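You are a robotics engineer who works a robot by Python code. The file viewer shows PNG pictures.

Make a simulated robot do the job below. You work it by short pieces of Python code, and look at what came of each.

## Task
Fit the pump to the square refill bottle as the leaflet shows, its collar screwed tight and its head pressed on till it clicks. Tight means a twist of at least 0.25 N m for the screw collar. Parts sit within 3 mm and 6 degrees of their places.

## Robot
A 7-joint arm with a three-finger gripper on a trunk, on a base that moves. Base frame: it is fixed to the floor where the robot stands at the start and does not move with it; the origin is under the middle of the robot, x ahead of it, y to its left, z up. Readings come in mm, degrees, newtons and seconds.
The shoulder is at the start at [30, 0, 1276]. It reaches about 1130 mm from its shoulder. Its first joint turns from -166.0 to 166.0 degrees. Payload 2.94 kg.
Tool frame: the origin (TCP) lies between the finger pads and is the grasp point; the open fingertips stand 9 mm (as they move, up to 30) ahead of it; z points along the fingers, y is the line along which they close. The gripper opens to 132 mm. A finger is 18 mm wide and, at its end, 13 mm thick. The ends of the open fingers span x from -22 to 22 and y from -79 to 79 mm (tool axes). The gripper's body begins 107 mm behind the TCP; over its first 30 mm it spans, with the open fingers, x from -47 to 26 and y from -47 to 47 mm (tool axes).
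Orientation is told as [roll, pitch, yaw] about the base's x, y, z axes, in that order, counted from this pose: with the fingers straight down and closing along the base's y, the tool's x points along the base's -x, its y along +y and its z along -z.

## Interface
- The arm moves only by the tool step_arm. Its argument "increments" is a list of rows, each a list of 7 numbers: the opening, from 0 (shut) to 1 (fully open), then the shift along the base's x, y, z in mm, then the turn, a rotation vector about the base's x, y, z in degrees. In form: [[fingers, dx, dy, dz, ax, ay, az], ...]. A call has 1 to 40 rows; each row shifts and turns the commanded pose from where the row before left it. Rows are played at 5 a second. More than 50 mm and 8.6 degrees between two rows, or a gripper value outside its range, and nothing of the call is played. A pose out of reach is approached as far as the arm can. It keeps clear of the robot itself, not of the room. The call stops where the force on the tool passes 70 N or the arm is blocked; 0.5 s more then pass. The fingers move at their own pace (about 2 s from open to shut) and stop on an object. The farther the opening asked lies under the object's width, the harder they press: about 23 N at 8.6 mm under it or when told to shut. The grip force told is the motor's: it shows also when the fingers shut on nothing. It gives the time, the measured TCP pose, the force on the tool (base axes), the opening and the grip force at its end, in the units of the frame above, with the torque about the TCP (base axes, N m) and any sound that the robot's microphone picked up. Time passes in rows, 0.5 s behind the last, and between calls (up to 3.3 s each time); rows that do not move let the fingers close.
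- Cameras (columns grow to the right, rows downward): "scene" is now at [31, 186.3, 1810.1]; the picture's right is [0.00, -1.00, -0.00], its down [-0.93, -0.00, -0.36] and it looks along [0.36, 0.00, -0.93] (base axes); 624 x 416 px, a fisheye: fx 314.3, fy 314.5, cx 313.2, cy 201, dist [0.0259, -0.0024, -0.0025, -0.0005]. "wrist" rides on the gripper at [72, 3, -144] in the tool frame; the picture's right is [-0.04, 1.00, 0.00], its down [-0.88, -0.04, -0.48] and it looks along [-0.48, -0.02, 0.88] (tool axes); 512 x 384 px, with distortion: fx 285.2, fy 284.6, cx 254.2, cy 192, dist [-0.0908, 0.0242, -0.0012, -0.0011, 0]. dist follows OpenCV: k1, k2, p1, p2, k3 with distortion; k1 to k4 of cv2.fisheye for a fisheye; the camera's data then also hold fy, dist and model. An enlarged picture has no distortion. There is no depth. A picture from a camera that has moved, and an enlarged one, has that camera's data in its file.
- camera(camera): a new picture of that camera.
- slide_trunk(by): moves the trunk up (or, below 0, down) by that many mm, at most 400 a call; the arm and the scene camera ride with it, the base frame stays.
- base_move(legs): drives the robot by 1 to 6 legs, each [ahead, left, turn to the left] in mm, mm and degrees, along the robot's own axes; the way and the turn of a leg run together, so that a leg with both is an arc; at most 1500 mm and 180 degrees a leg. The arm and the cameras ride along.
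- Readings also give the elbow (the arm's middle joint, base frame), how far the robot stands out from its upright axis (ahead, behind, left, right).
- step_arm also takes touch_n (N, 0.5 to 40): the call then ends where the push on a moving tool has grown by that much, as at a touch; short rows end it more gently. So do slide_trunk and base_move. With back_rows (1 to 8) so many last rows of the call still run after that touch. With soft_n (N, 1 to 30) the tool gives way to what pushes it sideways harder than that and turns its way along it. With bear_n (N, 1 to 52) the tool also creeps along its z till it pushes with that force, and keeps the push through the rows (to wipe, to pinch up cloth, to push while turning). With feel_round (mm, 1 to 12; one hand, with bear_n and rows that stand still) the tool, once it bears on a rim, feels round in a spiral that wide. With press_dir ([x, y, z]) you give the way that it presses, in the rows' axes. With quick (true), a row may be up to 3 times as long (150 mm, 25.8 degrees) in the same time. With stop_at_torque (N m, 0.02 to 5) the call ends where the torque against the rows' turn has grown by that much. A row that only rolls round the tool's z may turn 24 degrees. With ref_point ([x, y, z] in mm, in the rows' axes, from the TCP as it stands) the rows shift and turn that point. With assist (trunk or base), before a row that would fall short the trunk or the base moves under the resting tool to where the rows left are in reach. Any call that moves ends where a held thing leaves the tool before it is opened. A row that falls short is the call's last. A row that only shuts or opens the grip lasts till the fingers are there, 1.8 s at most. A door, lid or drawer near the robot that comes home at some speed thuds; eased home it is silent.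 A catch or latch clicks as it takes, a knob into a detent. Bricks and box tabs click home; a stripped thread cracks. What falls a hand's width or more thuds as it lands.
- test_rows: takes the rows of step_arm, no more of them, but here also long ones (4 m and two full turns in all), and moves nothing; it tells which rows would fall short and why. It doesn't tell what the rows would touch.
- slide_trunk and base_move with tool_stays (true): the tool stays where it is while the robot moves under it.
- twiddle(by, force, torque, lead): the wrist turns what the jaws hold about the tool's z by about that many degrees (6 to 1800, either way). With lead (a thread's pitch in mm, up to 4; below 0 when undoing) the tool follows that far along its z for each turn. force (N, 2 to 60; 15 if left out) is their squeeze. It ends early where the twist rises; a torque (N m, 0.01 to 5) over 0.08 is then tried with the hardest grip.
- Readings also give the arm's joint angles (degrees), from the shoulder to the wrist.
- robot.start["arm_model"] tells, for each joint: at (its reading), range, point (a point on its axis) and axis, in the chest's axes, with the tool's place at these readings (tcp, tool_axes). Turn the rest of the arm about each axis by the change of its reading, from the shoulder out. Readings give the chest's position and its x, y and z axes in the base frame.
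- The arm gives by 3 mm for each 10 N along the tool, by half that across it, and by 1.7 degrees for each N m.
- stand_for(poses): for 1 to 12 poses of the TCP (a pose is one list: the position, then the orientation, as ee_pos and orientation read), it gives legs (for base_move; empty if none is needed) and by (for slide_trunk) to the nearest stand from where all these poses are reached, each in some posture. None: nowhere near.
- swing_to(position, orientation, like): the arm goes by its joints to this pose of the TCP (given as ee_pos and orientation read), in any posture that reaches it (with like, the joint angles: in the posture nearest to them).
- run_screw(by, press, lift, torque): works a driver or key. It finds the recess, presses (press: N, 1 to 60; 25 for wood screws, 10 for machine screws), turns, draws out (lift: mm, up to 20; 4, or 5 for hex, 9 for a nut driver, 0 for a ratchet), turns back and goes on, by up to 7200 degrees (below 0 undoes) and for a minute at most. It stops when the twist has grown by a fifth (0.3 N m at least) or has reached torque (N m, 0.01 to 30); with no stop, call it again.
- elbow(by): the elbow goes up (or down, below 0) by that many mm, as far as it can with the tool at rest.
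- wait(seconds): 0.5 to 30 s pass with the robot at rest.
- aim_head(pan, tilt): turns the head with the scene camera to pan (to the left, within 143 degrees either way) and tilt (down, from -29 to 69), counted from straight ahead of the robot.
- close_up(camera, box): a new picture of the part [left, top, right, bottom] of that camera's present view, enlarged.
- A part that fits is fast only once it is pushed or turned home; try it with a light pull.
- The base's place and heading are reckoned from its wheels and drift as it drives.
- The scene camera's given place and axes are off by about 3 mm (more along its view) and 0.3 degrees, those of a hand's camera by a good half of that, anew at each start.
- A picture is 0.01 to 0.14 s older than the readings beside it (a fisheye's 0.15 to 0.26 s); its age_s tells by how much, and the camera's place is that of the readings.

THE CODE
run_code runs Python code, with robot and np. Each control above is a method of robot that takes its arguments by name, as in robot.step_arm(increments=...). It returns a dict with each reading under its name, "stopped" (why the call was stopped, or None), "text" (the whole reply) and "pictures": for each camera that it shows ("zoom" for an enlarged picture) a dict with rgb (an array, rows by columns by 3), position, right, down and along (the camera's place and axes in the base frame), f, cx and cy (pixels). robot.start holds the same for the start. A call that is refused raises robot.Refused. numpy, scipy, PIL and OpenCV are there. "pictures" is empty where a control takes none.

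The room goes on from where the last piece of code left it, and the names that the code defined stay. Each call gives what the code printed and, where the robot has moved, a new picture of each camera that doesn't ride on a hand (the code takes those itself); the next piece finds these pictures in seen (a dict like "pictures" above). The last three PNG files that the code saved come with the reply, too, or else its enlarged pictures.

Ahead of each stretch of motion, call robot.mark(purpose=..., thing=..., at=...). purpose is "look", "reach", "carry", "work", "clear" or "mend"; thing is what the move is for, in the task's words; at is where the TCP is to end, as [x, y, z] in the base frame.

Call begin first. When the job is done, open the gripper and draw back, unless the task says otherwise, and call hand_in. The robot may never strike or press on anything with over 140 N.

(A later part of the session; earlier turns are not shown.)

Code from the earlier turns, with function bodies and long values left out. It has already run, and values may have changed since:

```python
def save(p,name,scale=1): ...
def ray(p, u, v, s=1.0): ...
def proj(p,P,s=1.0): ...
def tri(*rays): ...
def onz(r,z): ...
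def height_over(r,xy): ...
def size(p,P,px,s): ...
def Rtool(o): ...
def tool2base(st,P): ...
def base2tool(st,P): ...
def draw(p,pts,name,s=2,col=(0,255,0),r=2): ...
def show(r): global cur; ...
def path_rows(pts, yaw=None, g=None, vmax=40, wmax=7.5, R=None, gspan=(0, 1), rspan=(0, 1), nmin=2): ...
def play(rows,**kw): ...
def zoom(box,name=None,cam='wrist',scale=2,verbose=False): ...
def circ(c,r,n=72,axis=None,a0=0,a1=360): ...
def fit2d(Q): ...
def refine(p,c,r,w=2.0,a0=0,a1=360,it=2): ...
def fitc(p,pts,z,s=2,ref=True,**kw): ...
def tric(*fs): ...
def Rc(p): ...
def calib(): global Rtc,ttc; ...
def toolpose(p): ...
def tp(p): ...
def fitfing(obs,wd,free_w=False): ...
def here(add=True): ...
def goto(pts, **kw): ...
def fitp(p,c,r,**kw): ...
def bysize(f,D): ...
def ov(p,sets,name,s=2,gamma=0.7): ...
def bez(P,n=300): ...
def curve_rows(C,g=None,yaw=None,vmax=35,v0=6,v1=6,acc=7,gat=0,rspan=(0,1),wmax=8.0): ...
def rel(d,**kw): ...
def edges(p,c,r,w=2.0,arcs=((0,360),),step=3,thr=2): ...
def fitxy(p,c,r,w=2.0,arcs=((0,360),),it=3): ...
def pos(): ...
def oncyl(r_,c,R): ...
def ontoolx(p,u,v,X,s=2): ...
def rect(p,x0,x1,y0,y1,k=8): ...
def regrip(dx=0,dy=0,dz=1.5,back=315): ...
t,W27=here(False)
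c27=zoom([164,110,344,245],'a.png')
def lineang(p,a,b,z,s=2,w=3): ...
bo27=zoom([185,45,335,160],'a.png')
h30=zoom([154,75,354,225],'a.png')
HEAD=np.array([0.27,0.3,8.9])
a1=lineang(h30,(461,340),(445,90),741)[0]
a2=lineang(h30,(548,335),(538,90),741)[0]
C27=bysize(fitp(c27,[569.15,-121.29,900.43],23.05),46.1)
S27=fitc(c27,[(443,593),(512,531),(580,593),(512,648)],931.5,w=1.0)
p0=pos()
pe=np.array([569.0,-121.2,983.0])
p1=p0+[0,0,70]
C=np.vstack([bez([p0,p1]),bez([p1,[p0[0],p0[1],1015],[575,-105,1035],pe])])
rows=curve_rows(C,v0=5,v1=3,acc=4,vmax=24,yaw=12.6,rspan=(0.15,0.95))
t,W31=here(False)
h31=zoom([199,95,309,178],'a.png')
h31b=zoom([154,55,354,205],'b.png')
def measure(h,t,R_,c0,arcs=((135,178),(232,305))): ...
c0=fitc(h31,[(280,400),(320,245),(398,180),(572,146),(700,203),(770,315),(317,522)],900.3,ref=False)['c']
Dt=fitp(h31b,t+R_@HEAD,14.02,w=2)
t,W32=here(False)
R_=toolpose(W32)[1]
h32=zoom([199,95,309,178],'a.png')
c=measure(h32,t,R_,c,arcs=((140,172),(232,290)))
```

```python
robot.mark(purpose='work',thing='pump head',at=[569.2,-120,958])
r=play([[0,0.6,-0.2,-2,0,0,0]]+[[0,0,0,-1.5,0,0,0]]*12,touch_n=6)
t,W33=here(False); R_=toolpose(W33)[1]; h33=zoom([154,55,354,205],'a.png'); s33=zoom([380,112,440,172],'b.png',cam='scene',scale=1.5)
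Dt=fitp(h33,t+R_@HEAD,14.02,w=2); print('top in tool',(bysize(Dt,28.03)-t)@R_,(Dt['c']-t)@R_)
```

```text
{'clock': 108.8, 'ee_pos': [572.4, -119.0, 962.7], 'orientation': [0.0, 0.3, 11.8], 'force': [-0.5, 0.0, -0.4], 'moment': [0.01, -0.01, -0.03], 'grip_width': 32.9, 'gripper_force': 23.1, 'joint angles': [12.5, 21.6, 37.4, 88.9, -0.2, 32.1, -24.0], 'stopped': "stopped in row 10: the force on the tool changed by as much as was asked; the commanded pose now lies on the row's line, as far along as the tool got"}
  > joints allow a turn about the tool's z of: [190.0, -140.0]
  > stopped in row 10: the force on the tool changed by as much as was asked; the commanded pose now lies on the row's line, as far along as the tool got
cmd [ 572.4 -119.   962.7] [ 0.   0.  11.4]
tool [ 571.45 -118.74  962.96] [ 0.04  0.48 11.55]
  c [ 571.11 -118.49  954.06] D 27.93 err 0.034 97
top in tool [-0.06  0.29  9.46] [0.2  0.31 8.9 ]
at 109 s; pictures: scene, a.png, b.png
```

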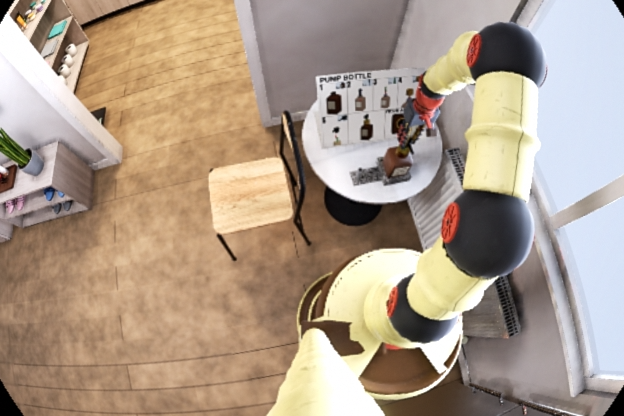

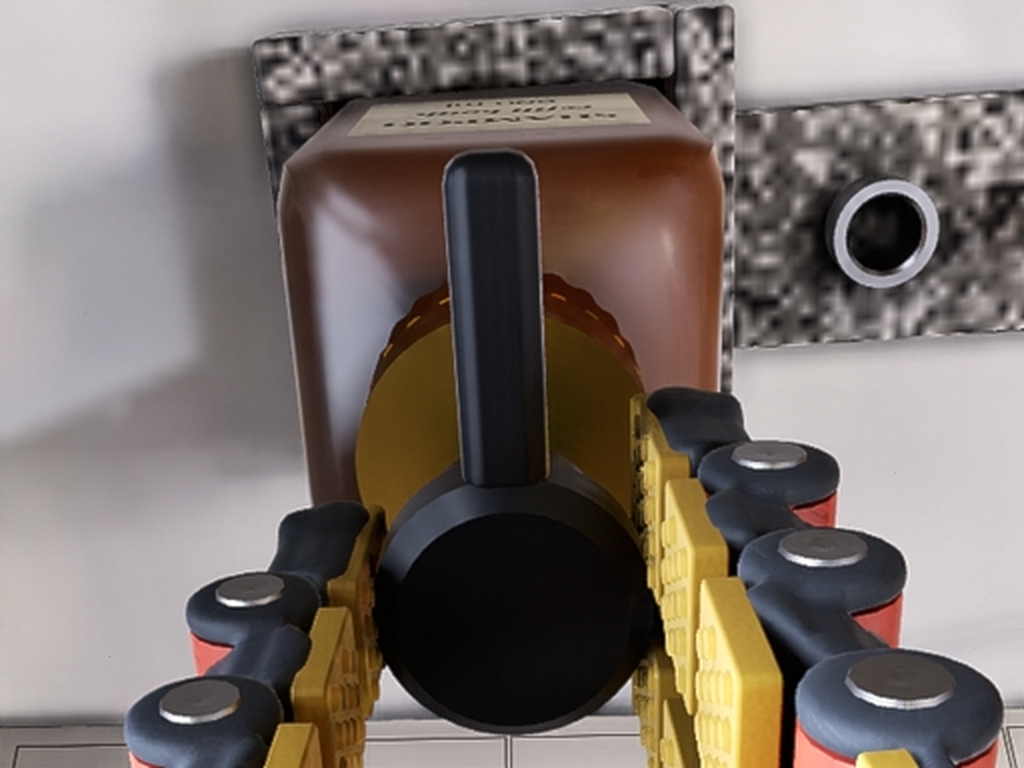

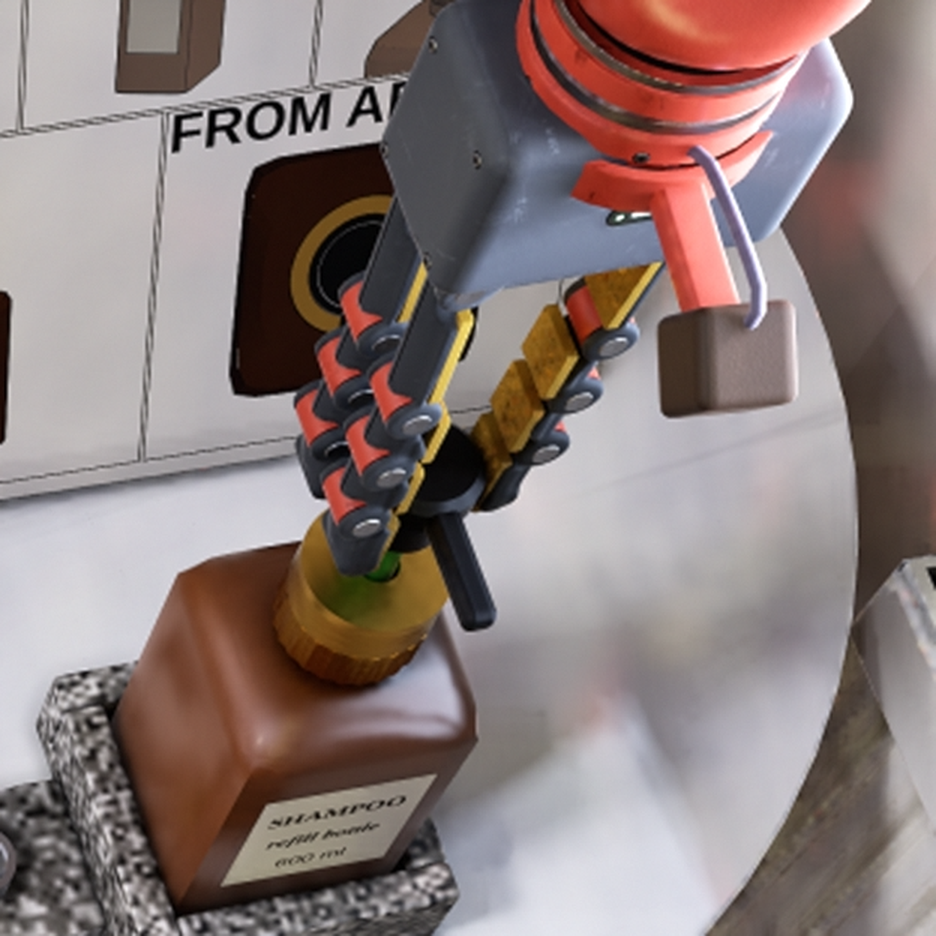

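```python
h33z=zoom([199,95,309,178])
c=fitxy(h33z,c+[1.5,-0.5,0],23.05,arcs=((140,172),(238,290)),w=6); c=measure(h33z,t,R_,c,arcs=((140,172),(232,290)))
ov(h33z,[circ(c,23.05),circ(c,6.75),circ(t+R_@(HEAD+[0,0,28.8]),12.5),circ(t+R_@HEAD,14.02)],'a.png',gamma=0.6)
```

```text
c [ 569.99 -119.53  900.3 ] err 0.067 26
  c [ 570.   -119.54  900.3 ] err 0.059 28
free fit [ 569.83 -119.63   22.92] 0.03211006966665764
head bottom [ 570.81 -118.54  925.26] stem - head [-1.01 -0.3   6.94]
at 109 s; pictures: a.png
```

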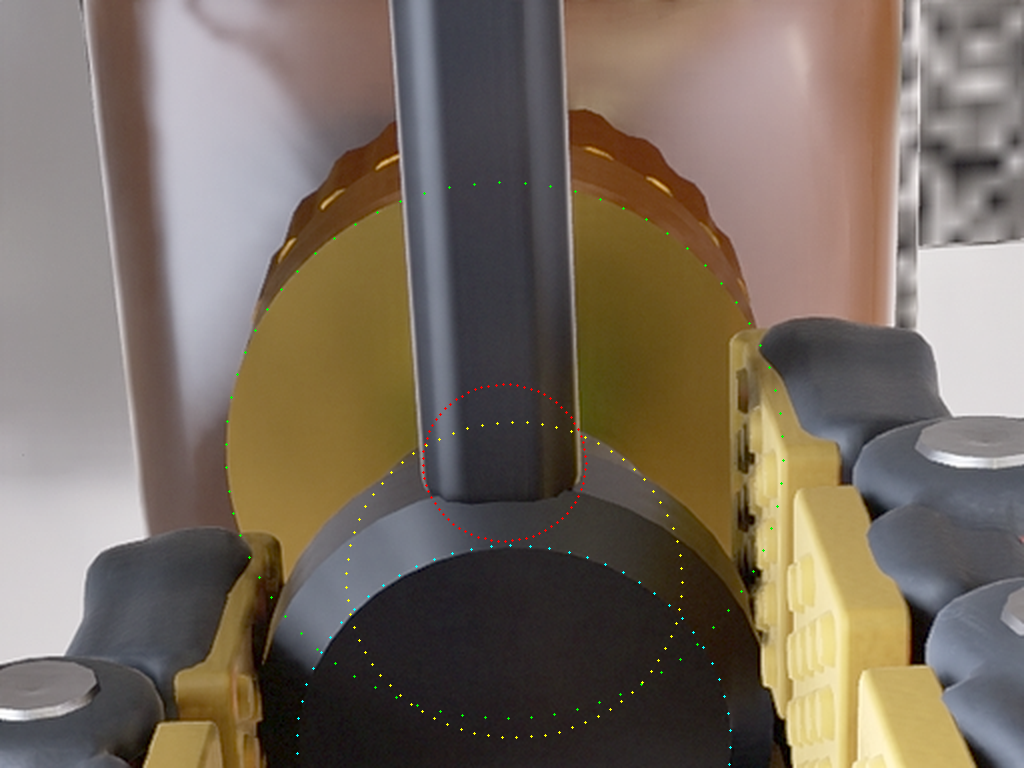

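```python
r=play([[0,-0.25,-0.3,-1,0,0,0]]*2+[[0,0,0,-1,0,0,0]]*8,touch_n=30)
t,W34=here(False); R_=toolpose(W34)[1]; h34=zoom([154,55,354,205],'a.png'); s34=zoom([380,112,440,172],'b.png',cam='scene',scale=1.5)
Dt=fitp(h34,t+R_@HEAD,14.02,w=2); print('top in tool',(bysize(Dt,28.03)-t)@R_,(Dt['c']-t)@R_)
```

```text
{'clock': 111.1, 'ee_pos': [572.0, -120.4, 956.3], 'orientation': [0.0, 0.3, 11.8], 'force': [-1.4, 0.8, 8.3], 'moment': [0.01, 0.08, 0.01], 'grip_width': 32.9, 'gripper_force': 23.0, 'joint angles': [12.6, 22.3, 37.6, 88.4, -0.2, 31.8, -24.1], 'stopped': None}
  > joints allow a turn about the tool's z of: [190.0, -140.0]
  > heard: snap
cmd [ 571.9 -119.6  952.7] [ 0.   0.  11.4]
tool [ 570.63 -120.22  958.35] [ 0.02  0.42 11.51]
  c [ 570.3  -119.97  949.45] D 27.94 err 0.038 98
top in tool [-0.04  0.3   9.41] [0.21 0.31 8.9 ]
at 111 s; pictures: scene, a.png, b.png
```

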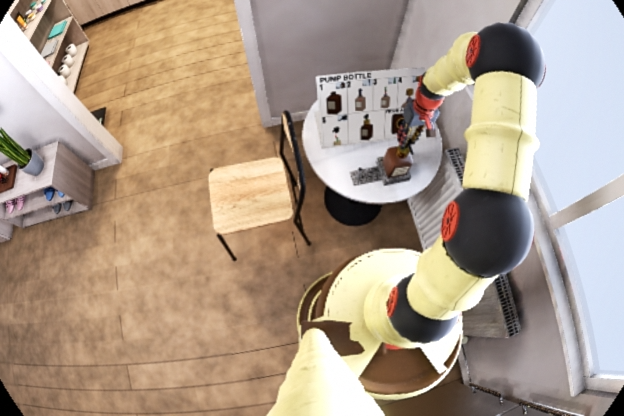

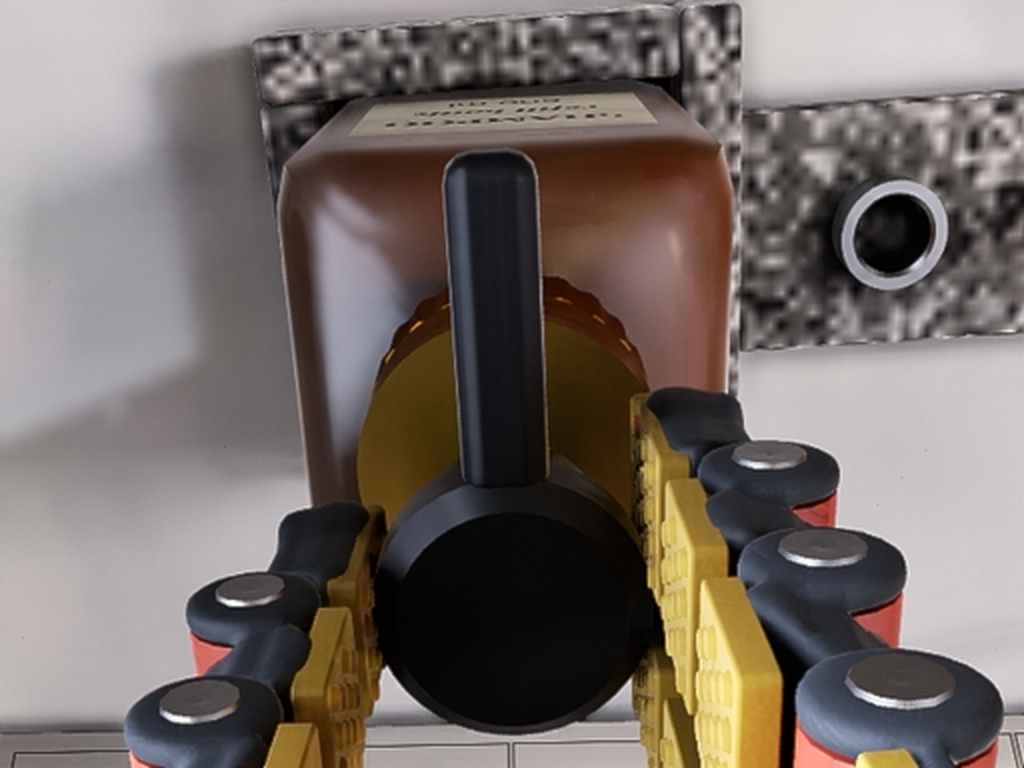

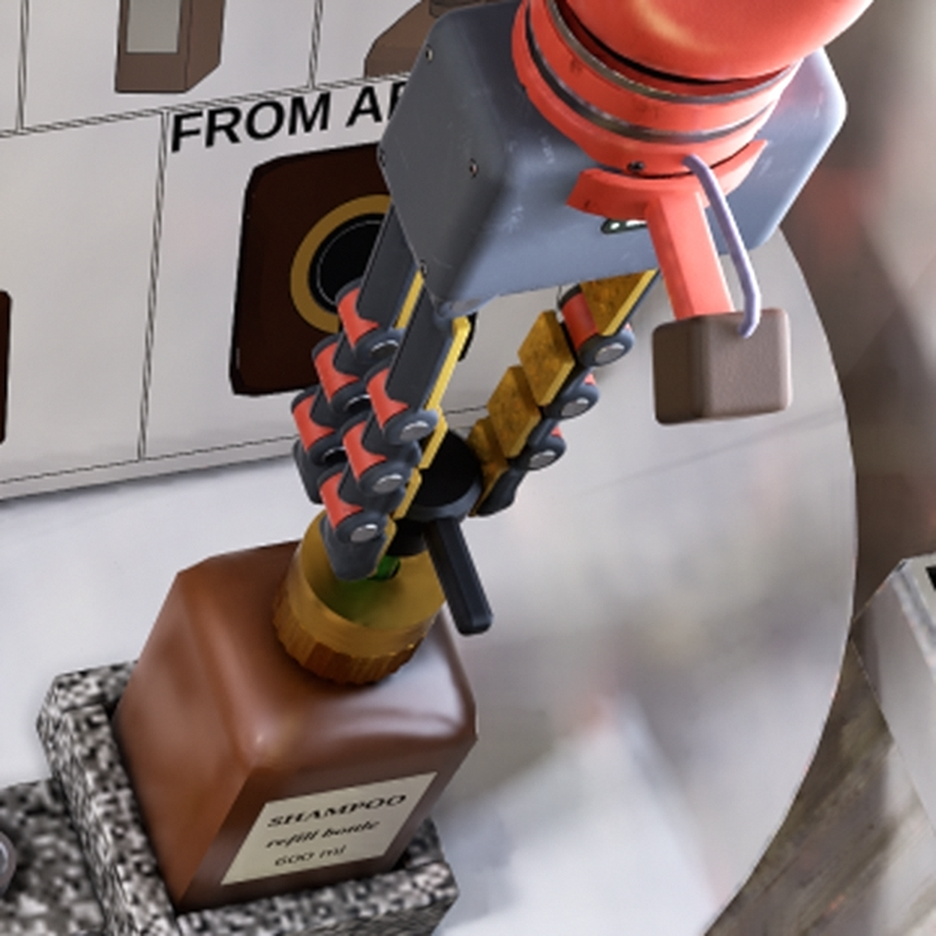

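```python
def rel_collar(name=None):
    t,W=here(False); R_=toolpose(W)[1]; h=zoom([199,95,309,178])
    cc=fitxy(h,t+[-0.8,-0.2,-57.5],23.05,arcs=((142,172),(238,285)),w=7)
    cc=fitxy(h,cc,23.05,arcs=((142,172),(232,285)),w=2)
    E=edges(h,cc,23.05,2.5,((142,172),(232,285)),step=1);x,e=fit2d(np.array([onz(ray(h,*q),cc[2]) for q in E]))
    dz=(h['position'][2]-cc[2])*23.05/x[2]-(h['position'][2]-t[2]); print('collar under TCP by size',dz,e)
    return h
hA=rel_collar()
r=play([[0,0,0,1.5,0,0,0],[0,0,0,1.3,0,0,0]])
r=play([[0,0,0,0.8,0,0,0]]*7,touch_n=3)
hB=rel_collar(); h35=zoom([154,55,354,205],'a.png'); s35=zoom([380,112,440,172],'b.png',cam='scene',scale=1.5)
```

```text
tool [ 570.63 -120.22  958.35] [ 0.02  0.42 11.51]
  c [ 568.65 -120.31  900.85] err 0.049 25
  c [ 568.64 -120.34  900.85] err 0.046 26
collar under TCP by size 58.7587592516891 0.020400632384859563
{'clock': 111.6, 'ee_pos': [571.9, -120.0, 956.3], 'orientation': [-0.1, 0.3, 11.7], 'force': [-1.2, -1.2, 3.0], 'moment': [-0.07, 0.0, -0.01], 'grip_width': 32.9, 'gripper_force': 22.7, 'joint angles': [12.5, 22.2, 37.6, 88.5, -0.4, 31.7, -23.8], 'stopped': None}
  > joints allow a turn about the tool's z of: [190.0, -140.0]
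cmd [ 571.9 -119.6  955.5] [ 0.   0.  11.4]
{'clock': 113.4, 'ee_pos': [571.1, -120.0, 961.8], 'orientation': [0.0, 0.3, 11.8], 'force': [0.4, 0.3, -0.8], 'moment': [0.01, -0.02, 0.0], 'grip_width': 32.9, 'gripper_force': 22.9, 'joint angles': [12.6, 21.6, 37.5, 88.9, -0.1, 31.9, -24.1], 'stopped': None}
  > joints allow a turn about the tool's z of: [190.0, -140.0]
cmd [ 571.9 -119.6  961.1] [ 0.   0.  11.4]
tool [ 570.28 -120.64  962.49] [ 0.14  0.36 11.64]
  c [ 568.78 -120.72  904.99] err 0.149 25
  c [ 568.69 -120.96  904.99] err 0.090 21
collar under TCP by size 62.924338218467966 0.027344681214078292
at 113 s; pictures: scene, a.png, b.png
```

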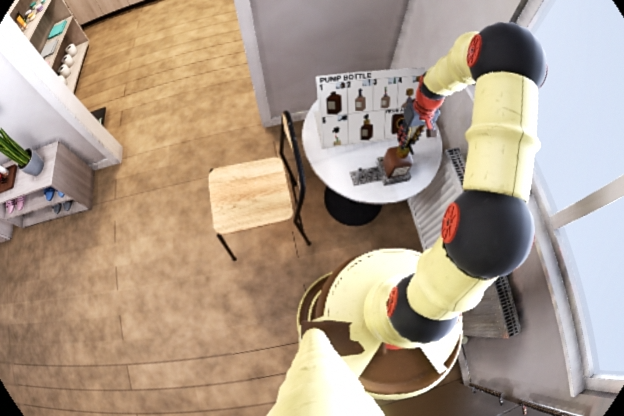

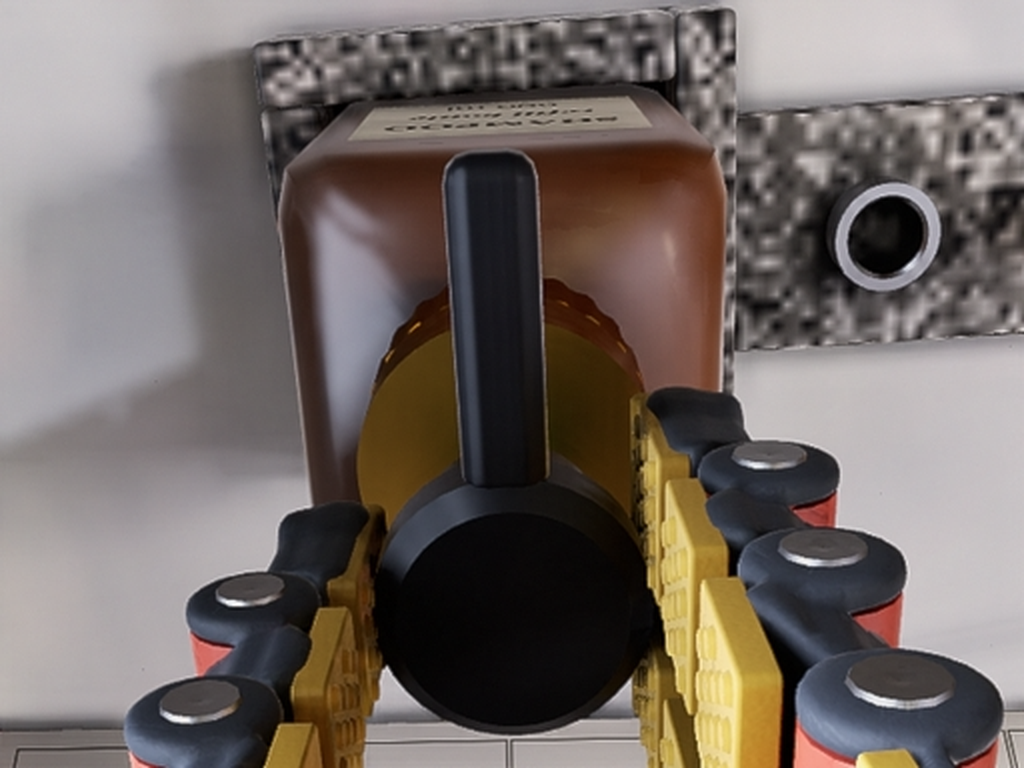

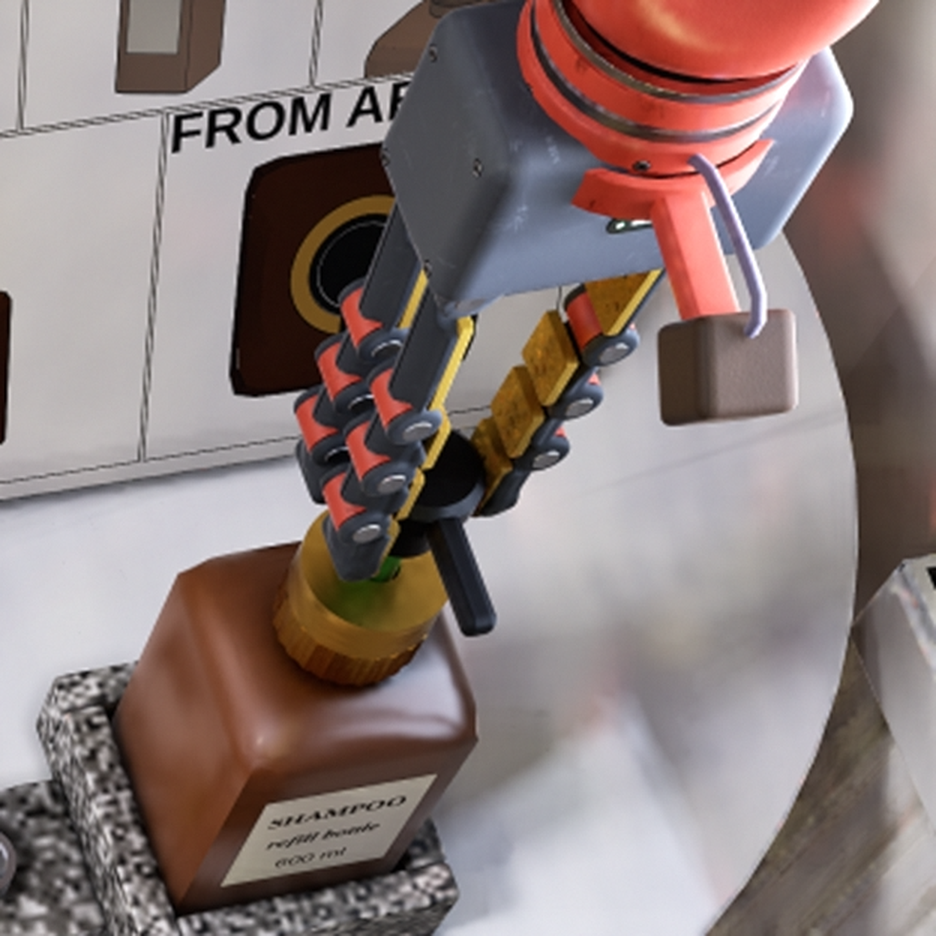

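```python
r=play([[0,0,0,0.8,0,0,0]]*5+[[0,0,0,0,0,0,0]]*3,touch_n=3)
def rel_collar(guess):
    t,W=here(False); R_=toolpose(W)[1]; h=zoom([199,95,309,178])
    cc=fitxy(h,t+[-1.2,-0.2,-guess],23.05,arcs=((142,172),(238,285)),w=7)
    cc=fitxy(h,cc,23.05,arcs=((142,172),(232,285)),w=2)
    E=edges(h,cc,23.05,3,((142,172),(232,285)),step=1);x,e=fit2d(np.array([onz(ray(h,*q),cc[2]) for q in E]))
    dz=(h['position'][2]-cc[2])*23.05/x[2]-(h['position'][2]-t[2]); print('collar under TCP by size',dz,e)
    return h
hC=rel_collar(64); h36=zoom([154,55,354,205],'a.png'); s36=zoom([380,112,440,172],'b.png',cam='scene',scale=1.5)
```

```text
{'clock': 114.7, 'ee_pos': [571.1, -120.3, 961.9], 'orientation': [0.0, 0.3, 11.8], 'force': [0.7, 0.1, -1.4], 'moment': [-0.01, -0.02, 0.0], 'grip_width': 32.9, 'gripper_force': 23.4, 'joint angles': [12.6, 21.6, 37.5, 89.0, -0.1, 31.9, -24.2], 'stopped': "stopped in row 4: the force on the tool changed by as much as was asked; the commanded pose now lies on the row's line, as far along as the tool got"}
  > joints allow a turn about the tool's z of: [190.0, -140.0]
  > stopped in row 4: the force on the tool changed by as much as was asked; the commanded pose now lies on the row's line, as far along as the tool got
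cmd [ 571.1 -120.3  961.9] [ 0.   0.  11.4]
tool [ 570.28 -120.86  962.54] [ 0.13  0.33 11.63]
  c [ 569.94 -121.05  898.54] err 0.035 24
  c [ 569.96 -121.02  898.54] err 0.035 25
collar under TCP by size 63.01702476219498 0.02309949118800958
at 115 s; pictures: scene, a.png, b.png
```

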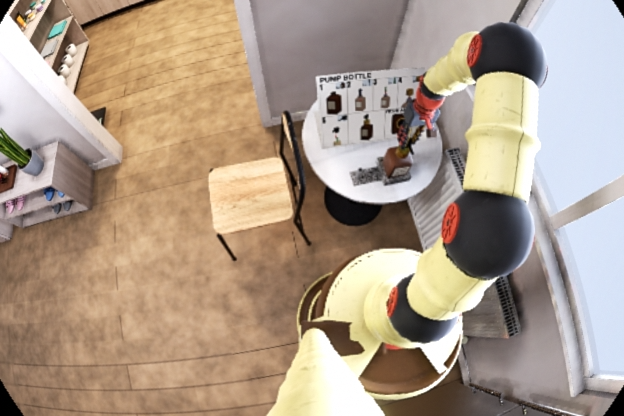

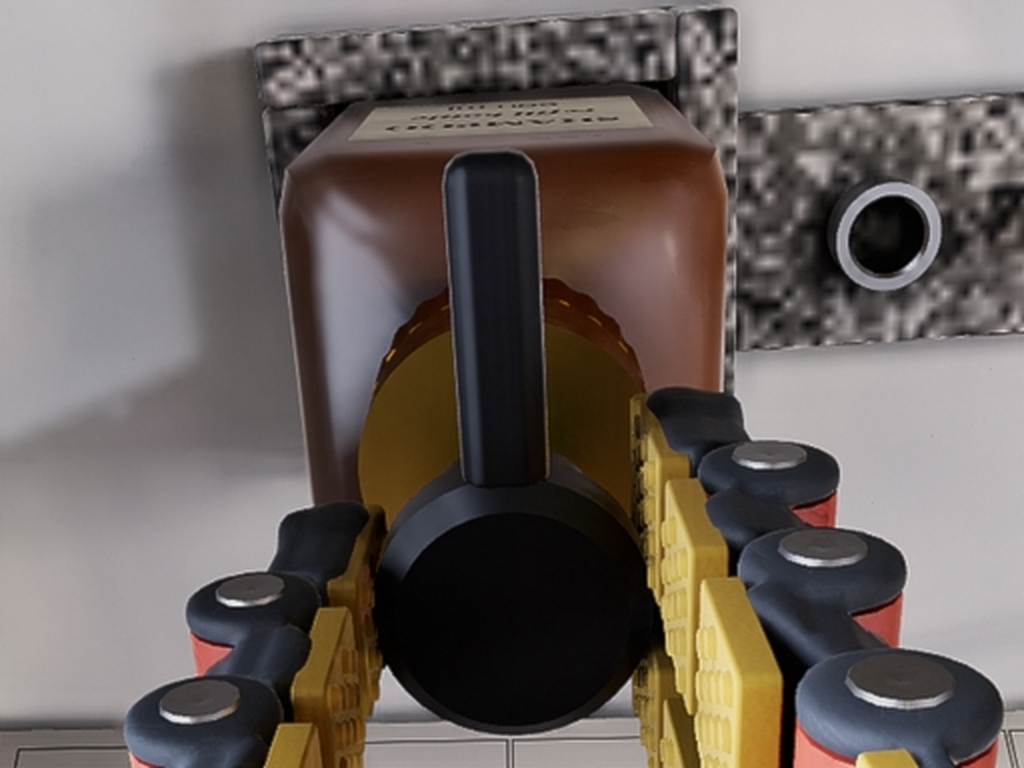

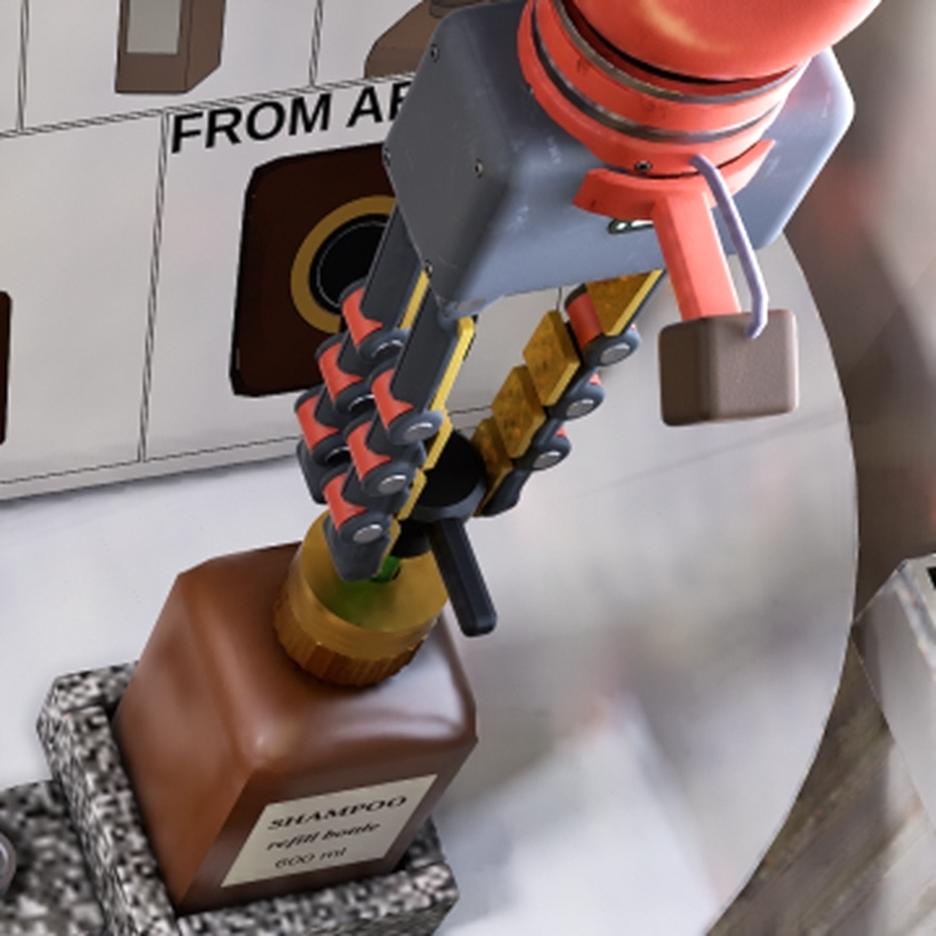

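```python
r=play([[0,-0.2,-0.1,-1.2,0,0,0]]*3+[[0,0,0,-1.0,0,0,0]]*4,touch_n=5)
hD=rel_collar(59); t,W37=here(False); R_=toolpose(W37)[1]
c=measure(hD,t,R_,np.array([t[0]-1,t[1],t[2]-58.8]),arcs=((142,172),(232,285)))
```

```text
{'clock': 116.6, 'ee_pos': [571.7, -119.8, 958.1], 'orientation': [-0.1, 0.3, 11.8], 'force': [0.1, -0.8, 2.3], 'moment': [-0.05, -0.06, 0.03], 'grip_width': 32.9, 'gripper_force': 23.1, 'joint angles': [12.5, 22.0, 37.7, 88.7, -0.2, 31.6, -24.0], 'stopped': "stopped in row 7: the force on the tool changed by as much as was asked; the commanded pose now lies on the row's line, as far along as the tool got"}
  > joints allow a turn about the tool's z of: [190.0, -140.0]
  > stopped in row 7: the force on the tool changed by as much as was asked; the commanded pose now lies on the row's line, as far along as the tool got
cmd [ 571.7 -119.8  958.1] [ 0.   0.  11.4]
tool [ 571.   -119.76  958.58] [ 0.01  0.38 11.58]
  c [ 569.83 -120.26  899.58] err 0.031 25
  c [ 569.83 -120.26  899.58] err 0.023 27
collar under TCP by size 58.991026741762056 0.026629037953828316
tool [ 571.   -119.76  958.58] [ 0.01  0.38 11.58]
  c [ 569.8  -120.26  899.78] err 0.030 26
free fit [ 569.78 -120.27   23.04] 0.03286455088665363
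head bottom [ 570.42 -119.57  920.88] stem - head [-0.83  0.01 10.8 ]
at 117 s; pictures: scene, 266_zoom.png
```

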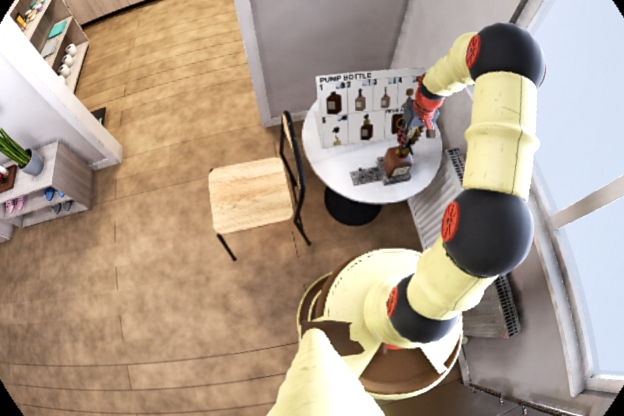

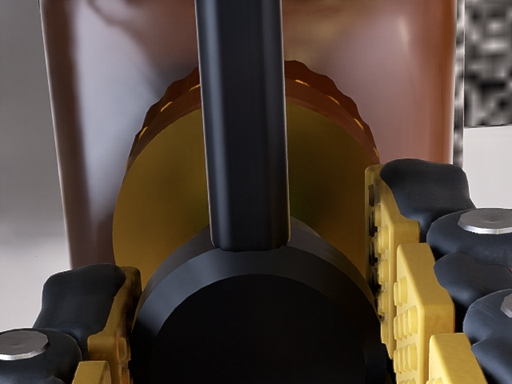

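```python
robot.mark(purpose='clear',thing='pump head',at=[535,-150,1080])
r=play([[50/132,0,0,0.5,0,0,0]])
C=np.vstack([bez([[0,0,0],[0,0,40]]),bez([[0,0,40],[0,0,95],[-36,-30,121]])])
r=play(curve_rows(C,v0=6,v1=6,acc=6,vmax=26,g=1.0))
t,W38=here(False); save(W38,'a.png',2); u=proj(W38,[560,-121,900])[0]
h38=zoom([u[0]-90,u[1]-70,u[0]+90,u[1]+65],'b.png'); s38=zoom([365,115,435,185],'c.png',cam='scene',scale=1.5)
```

```text
{'clock': 117.3, 'ee_pos': [568.6, -119.5, 959.0], 'orientation': [-0.1, 0.3, 11.8], 'force': [0.3, 0.6, -0.4], 'moment': [0.01, 0.0, -0.02], 'grip_width': 50.3, 'gripper_force': 0.0, 'joint angles': [12.6, 21.9, 37.7, 88.8, -0.2, 31.5, -24.0], 'stopped': None}
  > joints allow a turn about the tool's z of: [190.0, -140.0]
cmd [ 571.7 -119.8  958.6] [ 0.   0.  11.4]
{'clock': 119.6, 'ee_pos': [533.5, -149.8, 1079.2], 'orientation': [-0.2, 0.1, 11.7], 'force': [-0.8, -0.1, -0.6], 'moment': [-0.01, -0.01, 0.02], 'grip_width': 132.1, 'gripper_force': 0.0, 'joint angles': [16.7, 9.0, 33.6, 96.0, -0.2, 41.2, -28.2], 'stopped': None}
  > joints allow a turn about the tool's z of: [200.0, -140.0]
cmd [ 535.7 -149.8 1079.6] [ 0.   0.  11.4]
tool [ 533.92 -149.91 1080.72] [-0.09  0.2  11.57]
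at 120 s; pictures: scene, a.png, b.png, c.png
```

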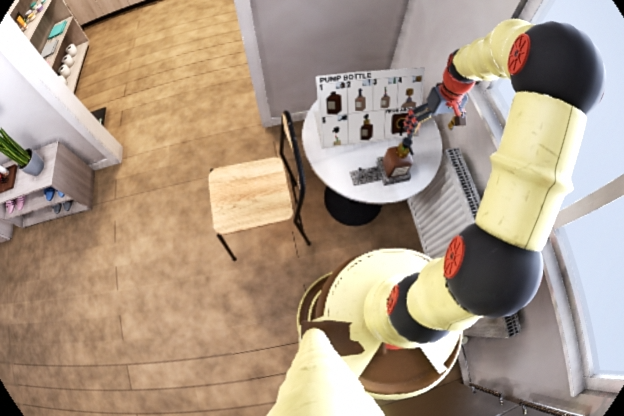

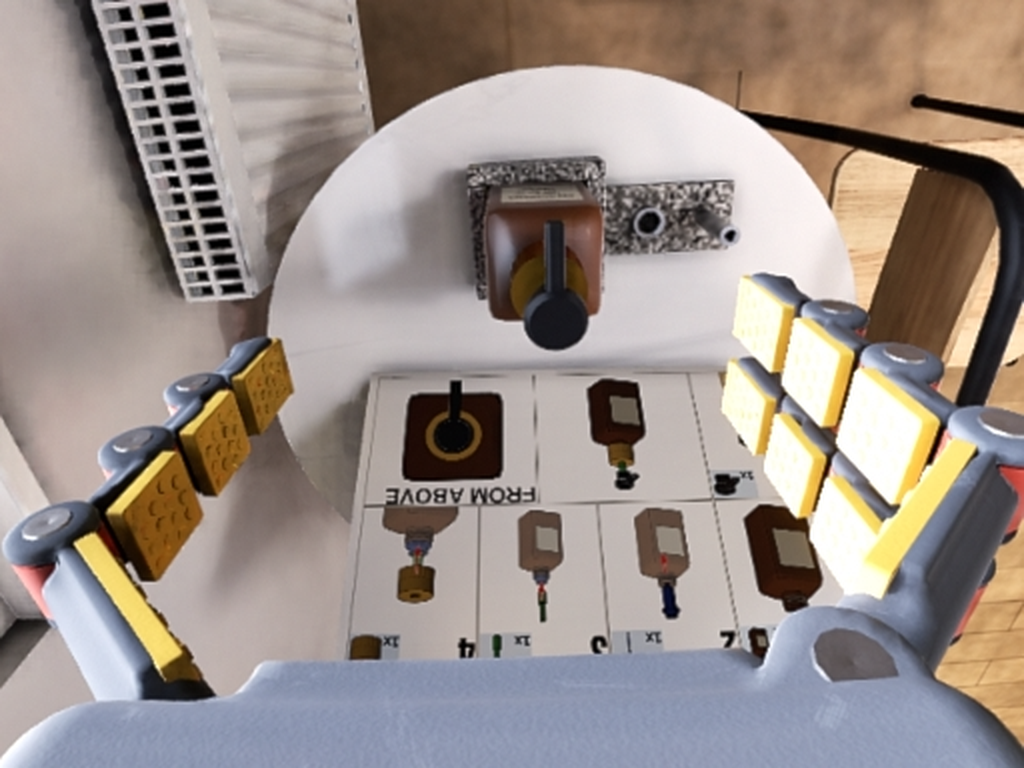

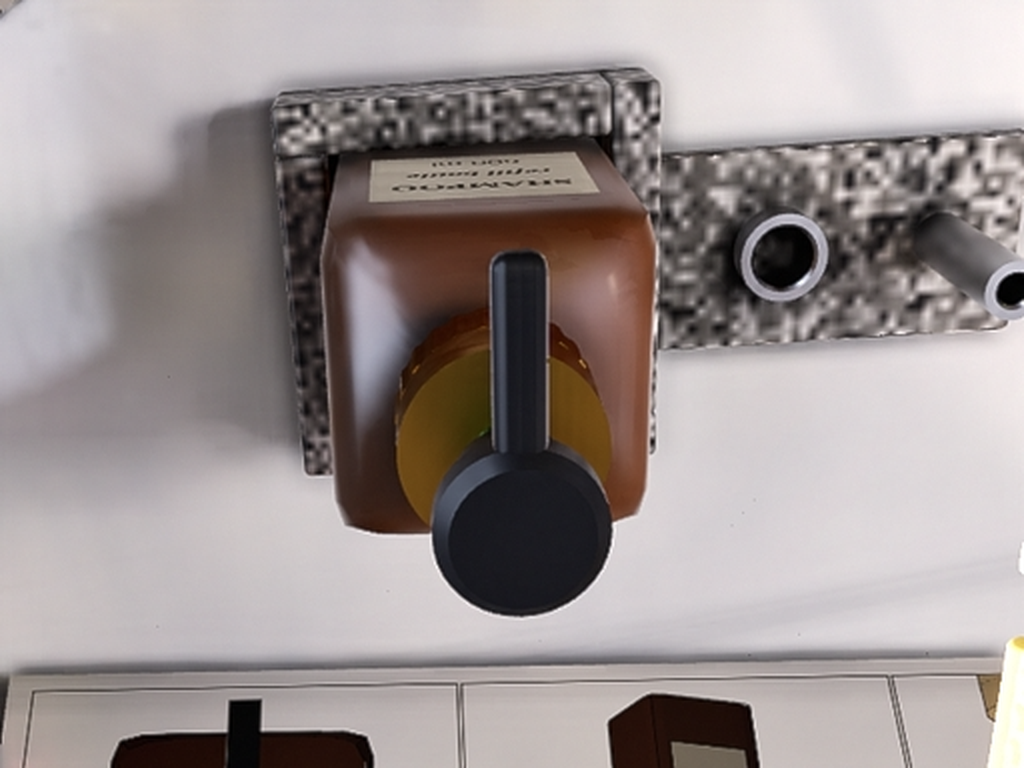

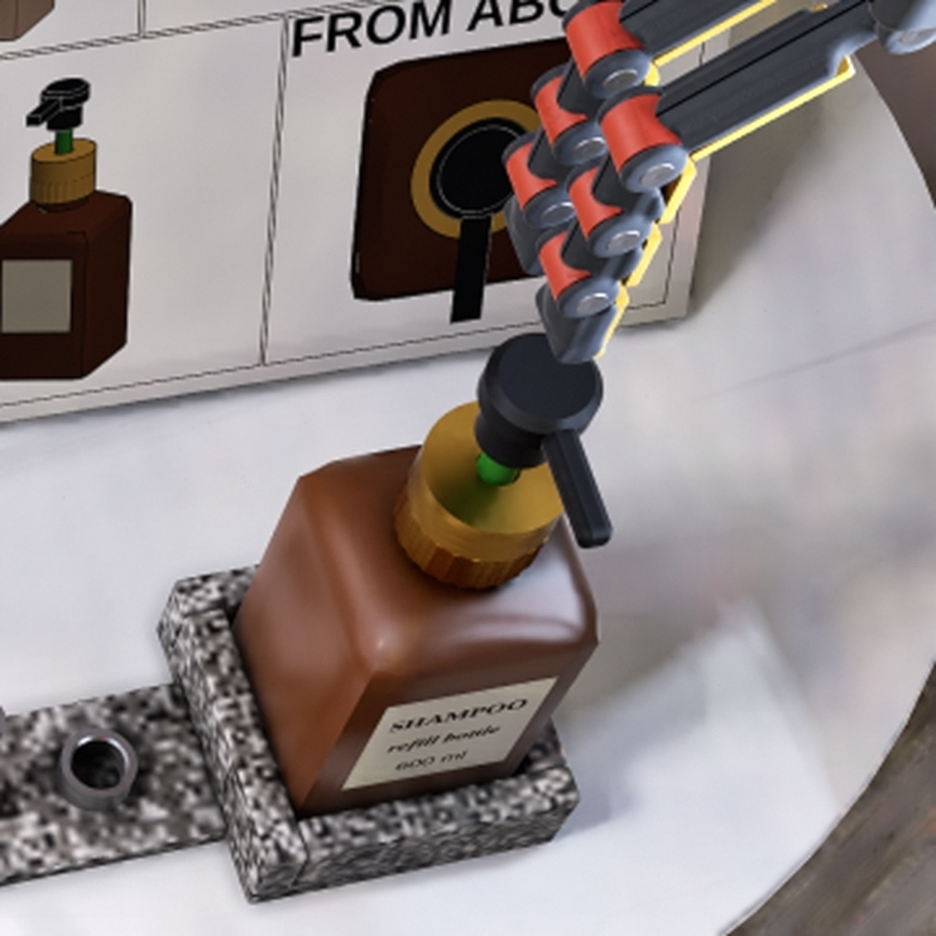

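```python
hz=zoom([232,100,332,180])
Ht=fitc(h38,[(446,538),(522,468),(599,536),(522,608)],949.7,w=1.5); Ht=fitp(hz,Ht['c'],Ht['r']); print(bysize(Ht,27.97))
Ct=fitc(h38,[(396,450),(430,377),(480,350),(560,361),(610,440),(420,512)],900,ref=False); cc=fitxy(hz,Ct['c'],23.05,arcs=((105,160),(212,320)))
print('head - collar',Ht['c']-cc)
print('spout',lineang(h38,(492,430),(489,280),942),lineang(h38,(550,430),(550,280),942))
print('bottle',lineang(h38,(323,280),(337,490),845,w=2),lineang(h38,(658,265),(648,480),845,w=2),'label',lineang(h38,(380,202),(590,192),820,w=2))
```

```text
c [ 570.01 -119.05  949.7 ] D 28.05 err 0.055 97
  c [ 570.05 -119.    949.7 ] D 28.08 err 0.036 100
[ 569.65 -119.16  950.74]
  c [ 570.12 -119.81  900.  ] D 45.98 err 0.023 6
  c [ 570.2  -119.64  900.  ] err 0.037 52
head - collar [-0.15  0.63 49.7 ]
spout (-169.20272827148438, array([ 537.65, -131.23], dtype=float32)) (-168.1383819580078, array([ 538.26, -120.74], dtype=float32))
bottle (12.659832954406738, array([ 577.86, -158.96], dtype=float32)) (10.137595176696777, array([568.42, -79.72], dtype=float32)) label (101.5676040649414, array([ 532.2 , -127.23], dtype=float32))
at 120 s; pictures: 275_zoom.png
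```

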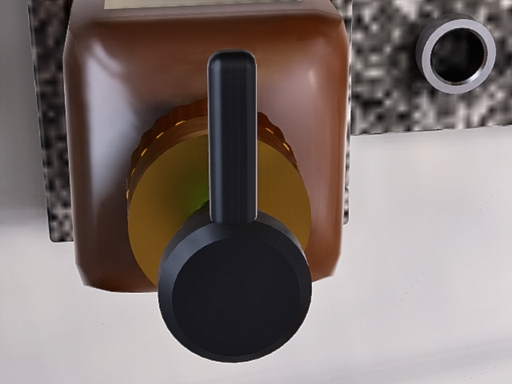

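Request:
hand_in()

```text
Handed in.
```

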